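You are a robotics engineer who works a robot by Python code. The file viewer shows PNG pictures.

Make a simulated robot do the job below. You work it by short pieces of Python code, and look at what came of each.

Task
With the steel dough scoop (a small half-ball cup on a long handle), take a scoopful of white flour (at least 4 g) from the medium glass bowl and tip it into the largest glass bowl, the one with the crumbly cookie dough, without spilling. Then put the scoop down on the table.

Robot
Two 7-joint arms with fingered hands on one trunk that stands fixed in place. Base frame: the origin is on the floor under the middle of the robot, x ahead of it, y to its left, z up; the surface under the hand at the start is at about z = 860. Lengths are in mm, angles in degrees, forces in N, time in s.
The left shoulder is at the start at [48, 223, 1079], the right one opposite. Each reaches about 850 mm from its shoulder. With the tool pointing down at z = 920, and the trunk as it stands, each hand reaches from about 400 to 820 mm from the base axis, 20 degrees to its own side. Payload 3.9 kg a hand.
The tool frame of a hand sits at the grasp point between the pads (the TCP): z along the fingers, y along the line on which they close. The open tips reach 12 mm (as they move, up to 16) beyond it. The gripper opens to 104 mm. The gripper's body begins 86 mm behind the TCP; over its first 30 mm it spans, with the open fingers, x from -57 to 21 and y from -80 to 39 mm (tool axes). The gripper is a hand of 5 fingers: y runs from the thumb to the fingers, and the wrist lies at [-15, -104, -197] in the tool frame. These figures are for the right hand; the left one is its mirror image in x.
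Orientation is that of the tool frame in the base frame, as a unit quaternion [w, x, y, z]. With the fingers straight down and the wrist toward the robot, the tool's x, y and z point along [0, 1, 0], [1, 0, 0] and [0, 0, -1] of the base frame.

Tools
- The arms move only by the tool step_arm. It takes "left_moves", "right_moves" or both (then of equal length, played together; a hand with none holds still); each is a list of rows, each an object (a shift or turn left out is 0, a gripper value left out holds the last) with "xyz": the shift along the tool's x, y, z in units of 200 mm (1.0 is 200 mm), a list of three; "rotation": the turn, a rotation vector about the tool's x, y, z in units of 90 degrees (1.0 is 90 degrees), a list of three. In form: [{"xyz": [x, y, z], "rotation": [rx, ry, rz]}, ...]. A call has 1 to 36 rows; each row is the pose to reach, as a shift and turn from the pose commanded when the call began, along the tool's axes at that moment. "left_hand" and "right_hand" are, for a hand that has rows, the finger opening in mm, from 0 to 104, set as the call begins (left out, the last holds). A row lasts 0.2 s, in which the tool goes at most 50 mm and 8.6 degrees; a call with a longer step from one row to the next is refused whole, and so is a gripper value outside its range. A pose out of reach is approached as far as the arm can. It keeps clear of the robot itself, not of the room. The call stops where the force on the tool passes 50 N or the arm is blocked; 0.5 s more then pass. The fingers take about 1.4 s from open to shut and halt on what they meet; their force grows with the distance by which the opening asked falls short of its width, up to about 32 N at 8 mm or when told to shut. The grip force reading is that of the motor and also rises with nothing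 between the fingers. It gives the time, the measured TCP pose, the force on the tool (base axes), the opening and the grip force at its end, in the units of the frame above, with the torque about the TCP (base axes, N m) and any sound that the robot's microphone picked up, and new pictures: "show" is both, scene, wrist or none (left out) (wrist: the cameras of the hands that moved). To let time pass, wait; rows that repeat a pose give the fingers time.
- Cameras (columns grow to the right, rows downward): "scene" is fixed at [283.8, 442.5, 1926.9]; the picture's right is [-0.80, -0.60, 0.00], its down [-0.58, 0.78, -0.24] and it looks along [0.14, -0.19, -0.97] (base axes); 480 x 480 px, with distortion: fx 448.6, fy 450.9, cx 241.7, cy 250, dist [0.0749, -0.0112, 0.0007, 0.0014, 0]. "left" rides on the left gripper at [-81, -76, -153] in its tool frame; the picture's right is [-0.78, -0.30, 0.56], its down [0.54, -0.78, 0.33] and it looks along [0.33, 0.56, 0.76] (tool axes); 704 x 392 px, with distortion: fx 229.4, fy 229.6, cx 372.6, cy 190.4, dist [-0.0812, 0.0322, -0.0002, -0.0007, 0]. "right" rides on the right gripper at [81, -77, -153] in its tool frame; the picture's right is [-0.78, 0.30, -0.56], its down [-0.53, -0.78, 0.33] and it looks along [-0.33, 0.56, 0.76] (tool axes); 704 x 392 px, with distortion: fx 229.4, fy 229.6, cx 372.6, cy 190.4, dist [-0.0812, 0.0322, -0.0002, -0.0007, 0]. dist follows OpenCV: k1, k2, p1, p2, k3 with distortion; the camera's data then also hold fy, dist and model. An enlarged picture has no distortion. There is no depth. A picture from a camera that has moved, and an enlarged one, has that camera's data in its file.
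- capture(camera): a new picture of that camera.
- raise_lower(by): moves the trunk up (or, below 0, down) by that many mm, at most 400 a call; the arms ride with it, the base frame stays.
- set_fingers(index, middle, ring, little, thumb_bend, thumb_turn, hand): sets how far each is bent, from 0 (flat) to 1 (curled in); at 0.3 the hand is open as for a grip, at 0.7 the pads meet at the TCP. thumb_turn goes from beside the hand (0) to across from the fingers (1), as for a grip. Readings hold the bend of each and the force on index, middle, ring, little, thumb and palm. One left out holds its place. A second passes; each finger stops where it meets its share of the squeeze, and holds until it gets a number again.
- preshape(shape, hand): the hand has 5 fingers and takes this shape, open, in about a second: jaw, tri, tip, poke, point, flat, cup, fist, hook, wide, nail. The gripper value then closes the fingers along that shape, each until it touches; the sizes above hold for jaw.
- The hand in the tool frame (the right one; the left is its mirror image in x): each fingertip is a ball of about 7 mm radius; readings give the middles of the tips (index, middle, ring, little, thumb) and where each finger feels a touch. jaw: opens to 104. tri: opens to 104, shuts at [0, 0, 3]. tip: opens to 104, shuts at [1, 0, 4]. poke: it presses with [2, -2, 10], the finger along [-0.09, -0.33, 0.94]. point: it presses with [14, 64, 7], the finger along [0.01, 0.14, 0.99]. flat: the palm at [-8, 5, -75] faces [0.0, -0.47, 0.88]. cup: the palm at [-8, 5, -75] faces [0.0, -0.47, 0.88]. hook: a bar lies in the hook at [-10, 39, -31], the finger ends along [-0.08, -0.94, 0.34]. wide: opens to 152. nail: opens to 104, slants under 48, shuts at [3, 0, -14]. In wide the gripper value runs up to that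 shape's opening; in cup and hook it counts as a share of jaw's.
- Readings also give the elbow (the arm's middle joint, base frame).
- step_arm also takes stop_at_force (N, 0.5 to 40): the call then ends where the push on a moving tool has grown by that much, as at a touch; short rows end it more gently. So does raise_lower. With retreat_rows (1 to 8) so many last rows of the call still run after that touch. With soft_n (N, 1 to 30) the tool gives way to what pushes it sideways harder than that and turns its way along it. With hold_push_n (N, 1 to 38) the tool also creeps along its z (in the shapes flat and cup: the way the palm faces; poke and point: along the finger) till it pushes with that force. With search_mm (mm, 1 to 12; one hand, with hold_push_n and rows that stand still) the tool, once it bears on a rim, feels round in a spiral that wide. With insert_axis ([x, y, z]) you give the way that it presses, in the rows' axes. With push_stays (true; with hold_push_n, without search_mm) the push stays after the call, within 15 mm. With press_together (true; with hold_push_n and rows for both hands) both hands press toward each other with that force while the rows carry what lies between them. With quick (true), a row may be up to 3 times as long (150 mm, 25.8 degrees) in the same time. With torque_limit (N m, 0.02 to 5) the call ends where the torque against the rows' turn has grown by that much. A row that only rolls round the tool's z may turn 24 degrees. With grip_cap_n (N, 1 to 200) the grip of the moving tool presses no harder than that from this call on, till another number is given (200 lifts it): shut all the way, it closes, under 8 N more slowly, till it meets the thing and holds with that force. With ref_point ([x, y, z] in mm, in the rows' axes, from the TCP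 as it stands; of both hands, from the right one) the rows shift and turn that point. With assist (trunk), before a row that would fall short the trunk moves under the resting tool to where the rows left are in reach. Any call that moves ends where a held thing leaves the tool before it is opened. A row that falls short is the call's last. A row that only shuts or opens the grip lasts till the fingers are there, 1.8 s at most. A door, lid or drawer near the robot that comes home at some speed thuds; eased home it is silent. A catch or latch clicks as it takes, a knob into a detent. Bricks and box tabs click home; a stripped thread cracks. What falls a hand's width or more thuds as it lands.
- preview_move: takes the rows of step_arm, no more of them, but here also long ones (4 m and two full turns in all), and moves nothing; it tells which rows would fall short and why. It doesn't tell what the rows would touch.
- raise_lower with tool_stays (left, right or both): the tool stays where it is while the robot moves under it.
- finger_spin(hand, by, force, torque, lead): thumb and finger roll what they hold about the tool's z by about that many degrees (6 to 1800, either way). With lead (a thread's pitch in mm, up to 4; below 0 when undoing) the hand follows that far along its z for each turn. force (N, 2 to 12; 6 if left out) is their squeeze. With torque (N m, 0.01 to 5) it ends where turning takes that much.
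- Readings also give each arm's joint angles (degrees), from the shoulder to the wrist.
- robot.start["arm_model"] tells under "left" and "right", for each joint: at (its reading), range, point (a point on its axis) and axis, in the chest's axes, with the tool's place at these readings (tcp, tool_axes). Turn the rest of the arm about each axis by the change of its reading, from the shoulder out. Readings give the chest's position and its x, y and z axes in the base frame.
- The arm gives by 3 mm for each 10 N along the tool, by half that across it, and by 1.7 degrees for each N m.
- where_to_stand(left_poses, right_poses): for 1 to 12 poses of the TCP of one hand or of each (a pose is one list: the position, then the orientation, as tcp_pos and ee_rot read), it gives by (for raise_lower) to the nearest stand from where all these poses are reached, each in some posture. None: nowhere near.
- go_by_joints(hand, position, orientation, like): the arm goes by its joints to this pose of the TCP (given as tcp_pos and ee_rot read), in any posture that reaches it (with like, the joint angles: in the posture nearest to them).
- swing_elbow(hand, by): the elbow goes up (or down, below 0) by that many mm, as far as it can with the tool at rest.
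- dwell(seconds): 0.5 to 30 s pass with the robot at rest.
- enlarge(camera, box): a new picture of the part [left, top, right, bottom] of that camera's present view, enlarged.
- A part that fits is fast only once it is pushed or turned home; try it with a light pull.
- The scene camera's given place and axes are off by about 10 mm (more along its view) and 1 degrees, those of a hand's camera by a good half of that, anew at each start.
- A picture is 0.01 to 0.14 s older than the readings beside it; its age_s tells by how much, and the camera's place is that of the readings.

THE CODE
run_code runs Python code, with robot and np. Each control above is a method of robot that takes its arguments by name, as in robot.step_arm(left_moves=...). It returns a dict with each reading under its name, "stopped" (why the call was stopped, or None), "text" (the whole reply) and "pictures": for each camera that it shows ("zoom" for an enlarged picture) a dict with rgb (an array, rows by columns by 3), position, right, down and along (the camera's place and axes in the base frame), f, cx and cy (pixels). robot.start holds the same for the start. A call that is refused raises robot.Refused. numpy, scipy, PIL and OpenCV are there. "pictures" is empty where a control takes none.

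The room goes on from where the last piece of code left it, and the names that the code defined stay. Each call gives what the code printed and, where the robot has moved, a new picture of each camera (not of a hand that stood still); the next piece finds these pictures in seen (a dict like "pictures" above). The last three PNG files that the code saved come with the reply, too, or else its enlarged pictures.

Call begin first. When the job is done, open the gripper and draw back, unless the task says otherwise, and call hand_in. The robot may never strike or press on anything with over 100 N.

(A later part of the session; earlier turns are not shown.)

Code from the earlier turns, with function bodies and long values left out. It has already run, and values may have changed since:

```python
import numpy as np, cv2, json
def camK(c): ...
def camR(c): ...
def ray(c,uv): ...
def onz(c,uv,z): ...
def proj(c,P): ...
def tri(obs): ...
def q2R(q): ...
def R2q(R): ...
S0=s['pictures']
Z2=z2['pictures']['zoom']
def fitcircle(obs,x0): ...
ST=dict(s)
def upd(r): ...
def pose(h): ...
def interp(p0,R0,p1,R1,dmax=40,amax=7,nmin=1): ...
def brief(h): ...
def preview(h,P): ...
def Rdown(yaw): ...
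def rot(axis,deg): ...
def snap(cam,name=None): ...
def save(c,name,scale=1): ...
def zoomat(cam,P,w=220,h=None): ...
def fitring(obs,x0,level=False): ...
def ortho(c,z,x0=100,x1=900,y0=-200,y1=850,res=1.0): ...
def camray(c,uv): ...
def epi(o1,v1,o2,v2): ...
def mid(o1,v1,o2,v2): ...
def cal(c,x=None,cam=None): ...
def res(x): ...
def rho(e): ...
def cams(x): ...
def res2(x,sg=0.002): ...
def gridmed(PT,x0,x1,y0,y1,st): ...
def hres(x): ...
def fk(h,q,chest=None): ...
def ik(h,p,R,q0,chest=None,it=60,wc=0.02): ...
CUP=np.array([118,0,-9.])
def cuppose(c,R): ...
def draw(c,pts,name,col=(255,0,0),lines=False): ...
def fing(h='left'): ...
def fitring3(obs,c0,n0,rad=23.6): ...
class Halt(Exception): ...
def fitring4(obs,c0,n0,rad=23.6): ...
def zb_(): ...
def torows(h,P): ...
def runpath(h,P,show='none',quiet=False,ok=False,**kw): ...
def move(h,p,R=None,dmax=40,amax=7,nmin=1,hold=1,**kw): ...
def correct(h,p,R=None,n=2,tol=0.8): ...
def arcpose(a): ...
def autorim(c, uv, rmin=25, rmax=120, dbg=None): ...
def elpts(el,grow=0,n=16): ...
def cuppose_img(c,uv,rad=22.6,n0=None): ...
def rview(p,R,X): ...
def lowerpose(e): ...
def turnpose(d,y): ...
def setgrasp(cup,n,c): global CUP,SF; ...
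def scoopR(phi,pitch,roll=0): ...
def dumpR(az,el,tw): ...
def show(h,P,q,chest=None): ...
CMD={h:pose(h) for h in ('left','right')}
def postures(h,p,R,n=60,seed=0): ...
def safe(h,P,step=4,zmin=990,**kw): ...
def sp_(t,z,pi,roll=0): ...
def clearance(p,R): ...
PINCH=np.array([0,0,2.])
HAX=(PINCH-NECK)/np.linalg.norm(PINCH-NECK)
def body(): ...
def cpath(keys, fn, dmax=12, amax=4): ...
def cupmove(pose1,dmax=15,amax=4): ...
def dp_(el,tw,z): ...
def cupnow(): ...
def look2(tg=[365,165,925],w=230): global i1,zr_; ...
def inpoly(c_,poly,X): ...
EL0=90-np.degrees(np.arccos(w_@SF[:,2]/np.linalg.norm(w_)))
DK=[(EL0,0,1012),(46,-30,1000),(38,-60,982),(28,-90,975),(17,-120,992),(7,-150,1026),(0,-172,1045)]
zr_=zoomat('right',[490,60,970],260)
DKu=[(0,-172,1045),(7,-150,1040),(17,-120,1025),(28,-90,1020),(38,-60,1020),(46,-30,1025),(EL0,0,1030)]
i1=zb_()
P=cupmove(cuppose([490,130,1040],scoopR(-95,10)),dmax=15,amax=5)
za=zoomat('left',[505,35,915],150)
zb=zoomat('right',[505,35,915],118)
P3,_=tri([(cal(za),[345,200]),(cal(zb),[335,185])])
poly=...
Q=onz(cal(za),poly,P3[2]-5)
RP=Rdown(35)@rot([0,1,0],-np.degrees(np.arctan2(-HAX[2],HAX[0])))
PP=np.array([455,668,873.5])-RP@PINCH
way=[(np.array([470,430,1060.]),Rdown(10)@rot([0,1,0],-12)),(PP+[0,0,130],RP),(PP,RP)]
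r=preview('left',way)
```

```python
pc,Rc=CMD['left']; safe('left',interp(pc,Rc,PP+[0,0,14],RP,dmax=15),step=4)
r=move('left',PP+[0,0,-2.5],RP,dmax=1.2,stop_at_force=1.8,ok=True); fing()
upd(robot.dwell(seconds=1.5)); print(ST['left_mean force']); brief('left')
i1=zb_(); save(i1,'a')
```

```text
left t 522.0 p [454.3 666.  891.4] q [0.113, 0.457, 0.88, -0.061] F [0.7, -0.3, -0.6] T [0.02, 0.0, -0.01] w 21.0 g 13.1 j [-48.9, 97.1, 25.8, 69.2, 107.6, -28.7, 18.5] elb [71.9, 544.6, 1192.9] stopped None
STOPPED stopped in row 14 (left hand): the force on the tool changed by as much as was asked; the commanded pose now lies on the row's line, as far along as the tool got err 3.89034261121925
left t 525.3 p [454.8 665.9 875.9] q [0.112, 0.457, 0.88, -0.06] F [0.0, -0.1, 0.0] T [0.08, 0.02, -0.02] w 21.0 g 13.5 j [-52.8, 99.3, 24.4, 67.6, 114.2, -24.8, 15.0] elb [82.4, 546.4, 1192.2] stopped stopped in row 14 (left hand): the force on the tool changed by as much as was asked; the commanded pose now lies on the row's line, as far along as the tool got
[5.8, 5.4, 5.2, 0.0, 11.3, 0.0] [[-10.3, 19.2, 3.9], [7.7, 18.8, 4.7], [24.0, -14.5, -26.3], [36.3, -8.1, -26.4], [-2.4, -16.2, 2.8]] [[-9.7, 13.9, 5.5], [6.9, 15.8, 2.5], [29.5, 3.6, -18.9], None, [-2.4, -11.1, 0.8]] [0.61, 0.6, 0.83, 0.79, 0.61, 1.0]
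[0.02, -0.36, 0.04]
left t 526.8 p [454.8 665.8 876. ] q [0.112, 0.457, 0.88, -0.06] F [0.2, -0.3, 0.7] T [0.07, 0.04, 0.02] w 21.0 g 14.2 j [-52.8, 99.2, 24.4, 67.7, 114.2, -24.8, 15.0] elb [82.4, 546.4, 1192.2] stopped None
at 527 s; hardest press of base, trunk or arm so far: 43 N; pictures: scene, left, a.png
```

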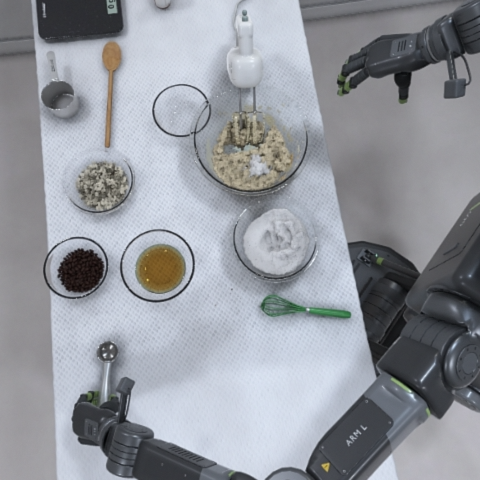

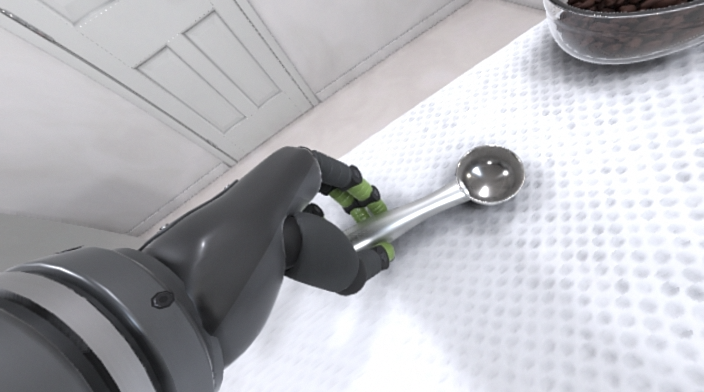

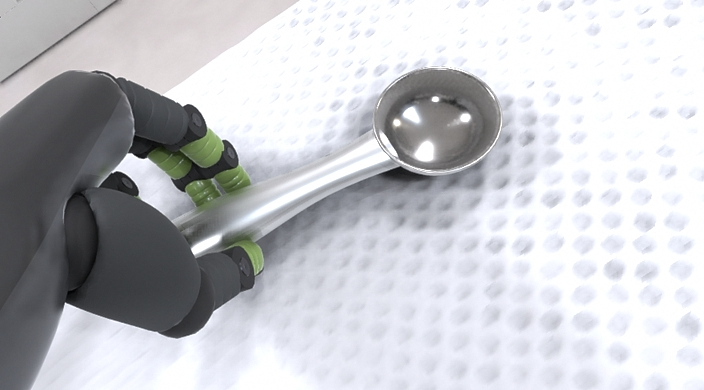

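```python
for k in range(2):
    upd(robot.set_fingers(ring=0.93,little=0.9,hand='left')); fing()
pc,Rc=CMD['left']
move('left',pc,Rc,nmin=6,left_hand=52); fing()
upd(robot.dwell(seconds=1)); fing()
safe('left',interp(pc,Rc,pc+[0,0,50],Rc,dmax=8)); 
pc,Rc=CMD['left']; safe('left',interp(pc,Rc,np.array([400,560,1090.]),Rdown(10),dmax=25,amax=6),left_hand=100)
pc,Rc=CMD['left']; safe('left',interp(pc,Rc,np.array([370,360,1090.]),Rdown(-25),dmax=25,amax=6))
upd(robot.dwell(seconds=2))
za=zoomat('left',[400,130,900],330); save(za,'a')
zb=dict(robot.enlarge(camera='scene',box=[175,85,365,335])['pictures']['zoom']); save(zb,'b')
zc=zoomat('scene',[470,645,875],130); save(zc,'c')
```

```text
[5.7, 4.9, 0.0, 0.0, 10.6, 0.0] [[-10.3, 19.2, 3.9], [7.7, 18.8, 4.7], [24.0, -18.2, -32.8], [33.9, -15.6, -35.1], [-2.4, -16.2, 2.8]] [[-9.6, 13.6, 4.6], [7.0, 15.8, 2.1], None, None, [-2.0, -11.1, 0.9]] [0.61, 0.6, 0.86, 0.84, 0.61, 1.0]
[5.7, 5.0, 0.0, 0.1, 10.5, 0.1] [[-10.3, 19.2, 3.9], [7.7, 18.8, 4.7], [23.2, -20.4, -39.8], [34.9, -16.5, -41.2], [-2.4, -16.2, 2.8]] [[-10.5, 14.0, 4.4], [7.0, 16.0, 1.9], None, None, [-2.5, -10.6, 1.0]] [0.61, 0.6, 0.89, 0.86, 0.61, 1.0]
left t 534.1 p [454.6 666.1 875.6] q [0.115, 0.457, 0.88, -0.06] F [0.3, 0.1, -0.2] T [0.03, -0.01, -0.02] w 51.4 g 0.2 j [-53.1, 99.2, 24.6, 67.5, 114.7, -24.8, 14.6] elb [79.9, 544.8, 1191.5] stopped None
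[0.0, 0.1, 0.0, 0.0, 0.1, 0.0] [[-9.3, 32.9, 3.8], [8.8, 32.8, 3.8], [24.7, -7.5, -54.9], [36.0, -8.2, -62.0], [0.2, -34.6, 3.0]] [[-10.5, 14.0, 4.4], [7.0, 16.0, 1.9], None, None, [-2.5, -10.6, 1.0]] [0.5, 0.5, 0.95, 0.96, 0.51, 1.0]
[0.0, 0.0, 0.0, 0.0, 0.0, 0.0] [[-9.3, 32.9, 3.8], [8.8, 32.8, 3.8], [24.7, -7.5, -54.9], [36.0, -8.2, -62.0], [0.2, -34.6, 3.0]] [[-10.5, 14.0, 4.4], [7.0, 16.0, 1.9], None, None, [-2.5, -10.6, 1.0]] [0.5, 0.5, 0.95, 0.96, 0.51, 1.0]
left t 537.3 p [454.8 668.5 925.8] q [0.115, 0.457, 0.88, -0.06] F [0.1, 0.2, 0.2] T [0.02, 0.01, 0.02] w 51.7 g 0.0 j [-38.8, 95.0, 23.8, 70.2, 101.9, -35.8, 20.4] elb [60.2, 546.4, 1192.2] stopped None
left t 541.6 p [ 397.9  561.2 1090.8] q [0.0, 0.646, 0.764, 0.002] F [0.4, -0.2, 0.1] T [0.03, 0.03, 0.0] w 97.8 g 0.0 j [-17.8, 83.1, 48.3, 97.6, 79.1, -82.3, 10.9] elb [23.7, 552.4, 1143.5] stopped None
left t 545.1 p [ 366.8  361.6 1093.2] q [0.003, 0.845, 0.535, 0.0] F [0.1, 0.2, -0.5] T [0.02, 0.03, 0.03] w 97.8 g 0.0 j [-18.8, 87.6, 46.9, 121.3, 97.8, -76.1, 6.7] elb [34.3, 552.1, 1170.2] stopped None
at 548 s; hardest press of base, trunk or arm so far: 43 N; pictures: scene, left, a.png, b.png, c.png
```

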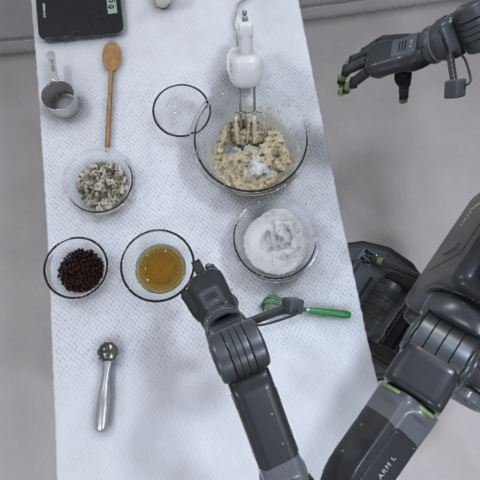

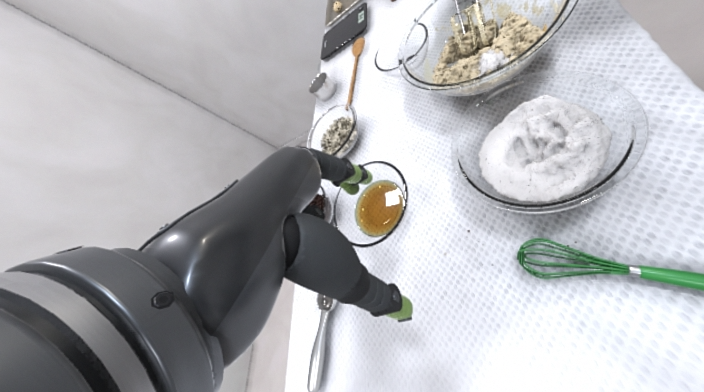

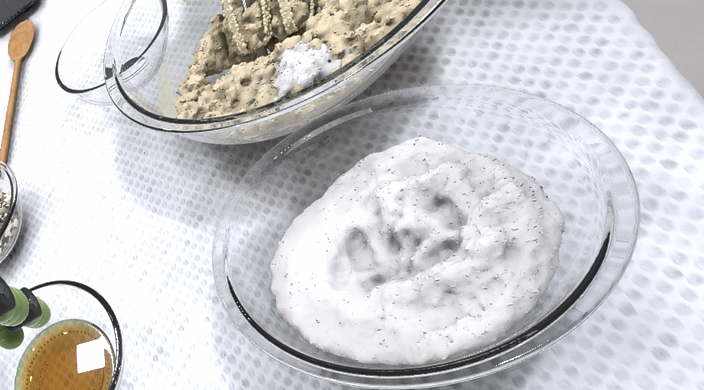

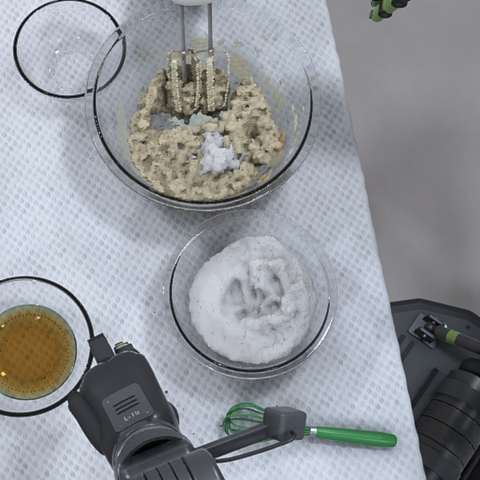

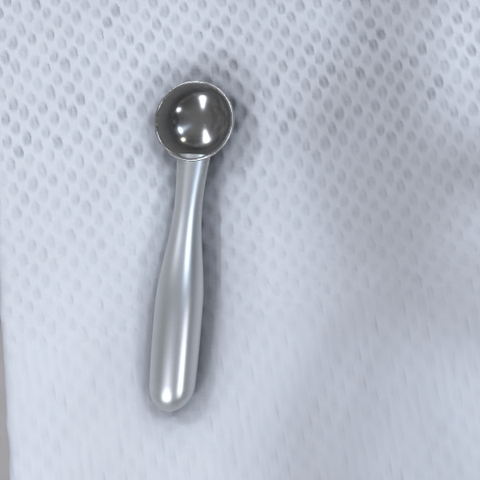

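```python
pc,Rc=CMD['left']; safe('left',interp(pc,Rc,np.array([330,500,1130.]),Rdown(0),dmax=25,amax=6))
zn=robot.enlarge(camera='scene',box=[215,180,345,310])['pictures']['zoom']
A_=np.asarray(Z2['rgb']).astype(float);B_=np.asarray(zn['rgb']).astype(float)
D_=np.clip(128+2*(B_-A_),0,255)
save(np.hstack([A_,B_,D_]),'a')
sn=robot.capture(camera='scene')['pictures']['scene']
save(np.hstack([np.asarray(S0['scene']['rgb']),np.asarray(sn['rgb']),np.clip(128+(np.asarray(sn['rgb']).astype(float)-np.asarray(S0['scene']['rgb'])),0,255)]),'b')
```

```text
left t 552.7 p [ 328.2  502.2 1129.5] q [0.001, 0.709, 0.705, 0.0] F [0.6, -0.1, 0.3] T [-0.02, 0.0, -0.01] w 97.8 g 0.1 j [-14.0, 76.1, 60.5, 111.5, 84.8, -98.8, 9.2] elb [14.3, 545.4, 1109.7] stopped None
at 553 s; hardest press of base, trunk or arm so far: 43 N; pictures: scene, left, a.png, b.png
```

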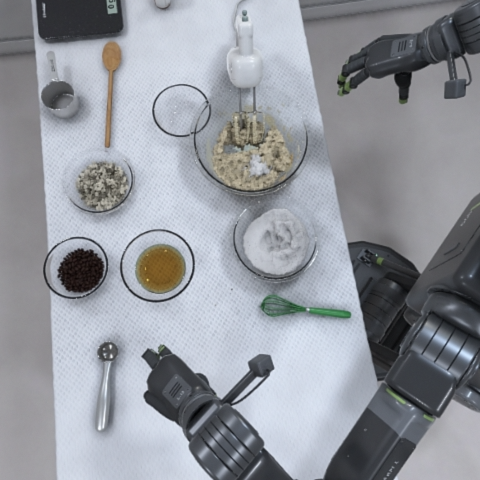

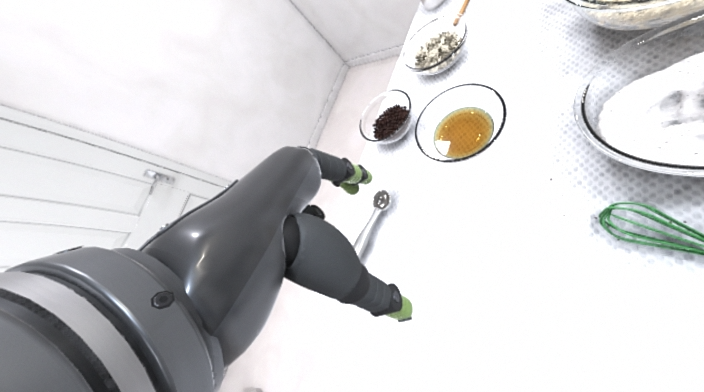

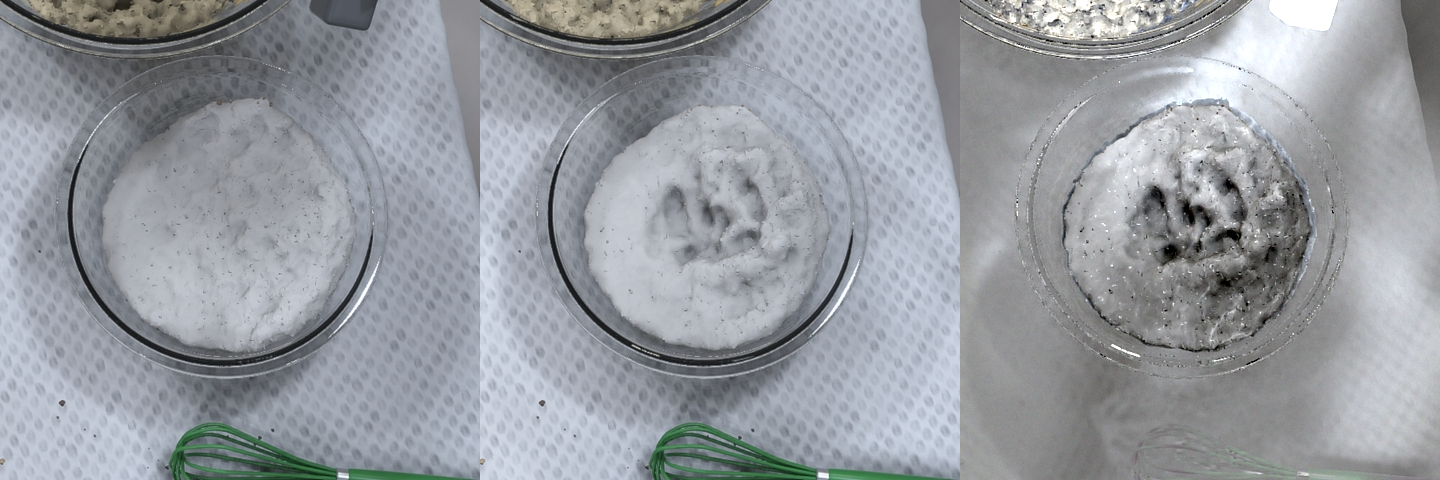

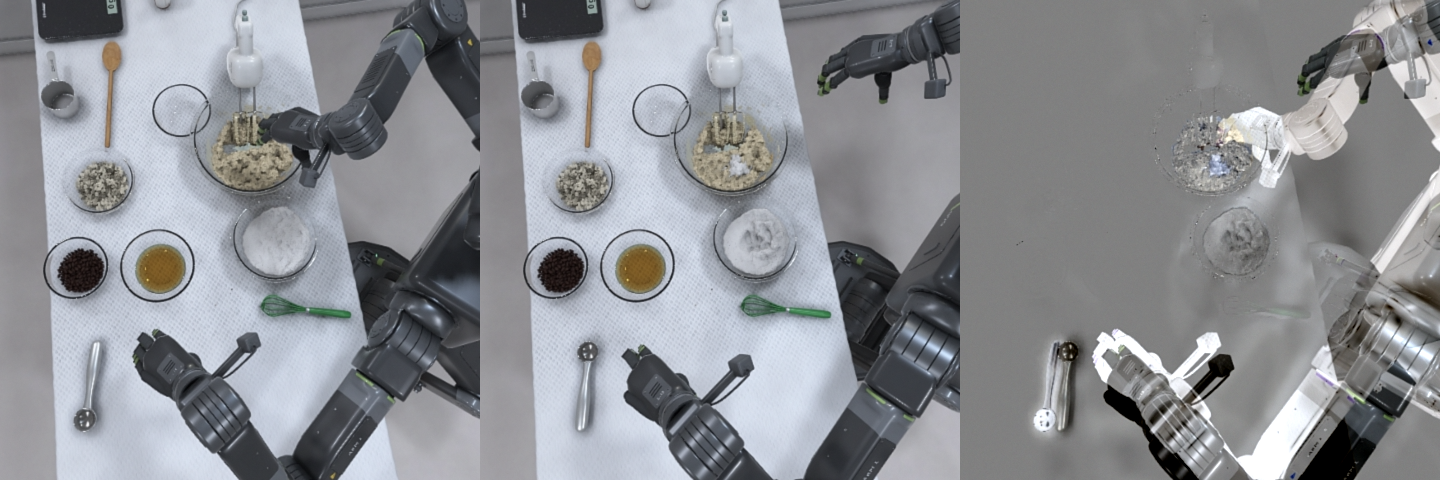

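Request:
hand_in()

```text
Handed in.
```

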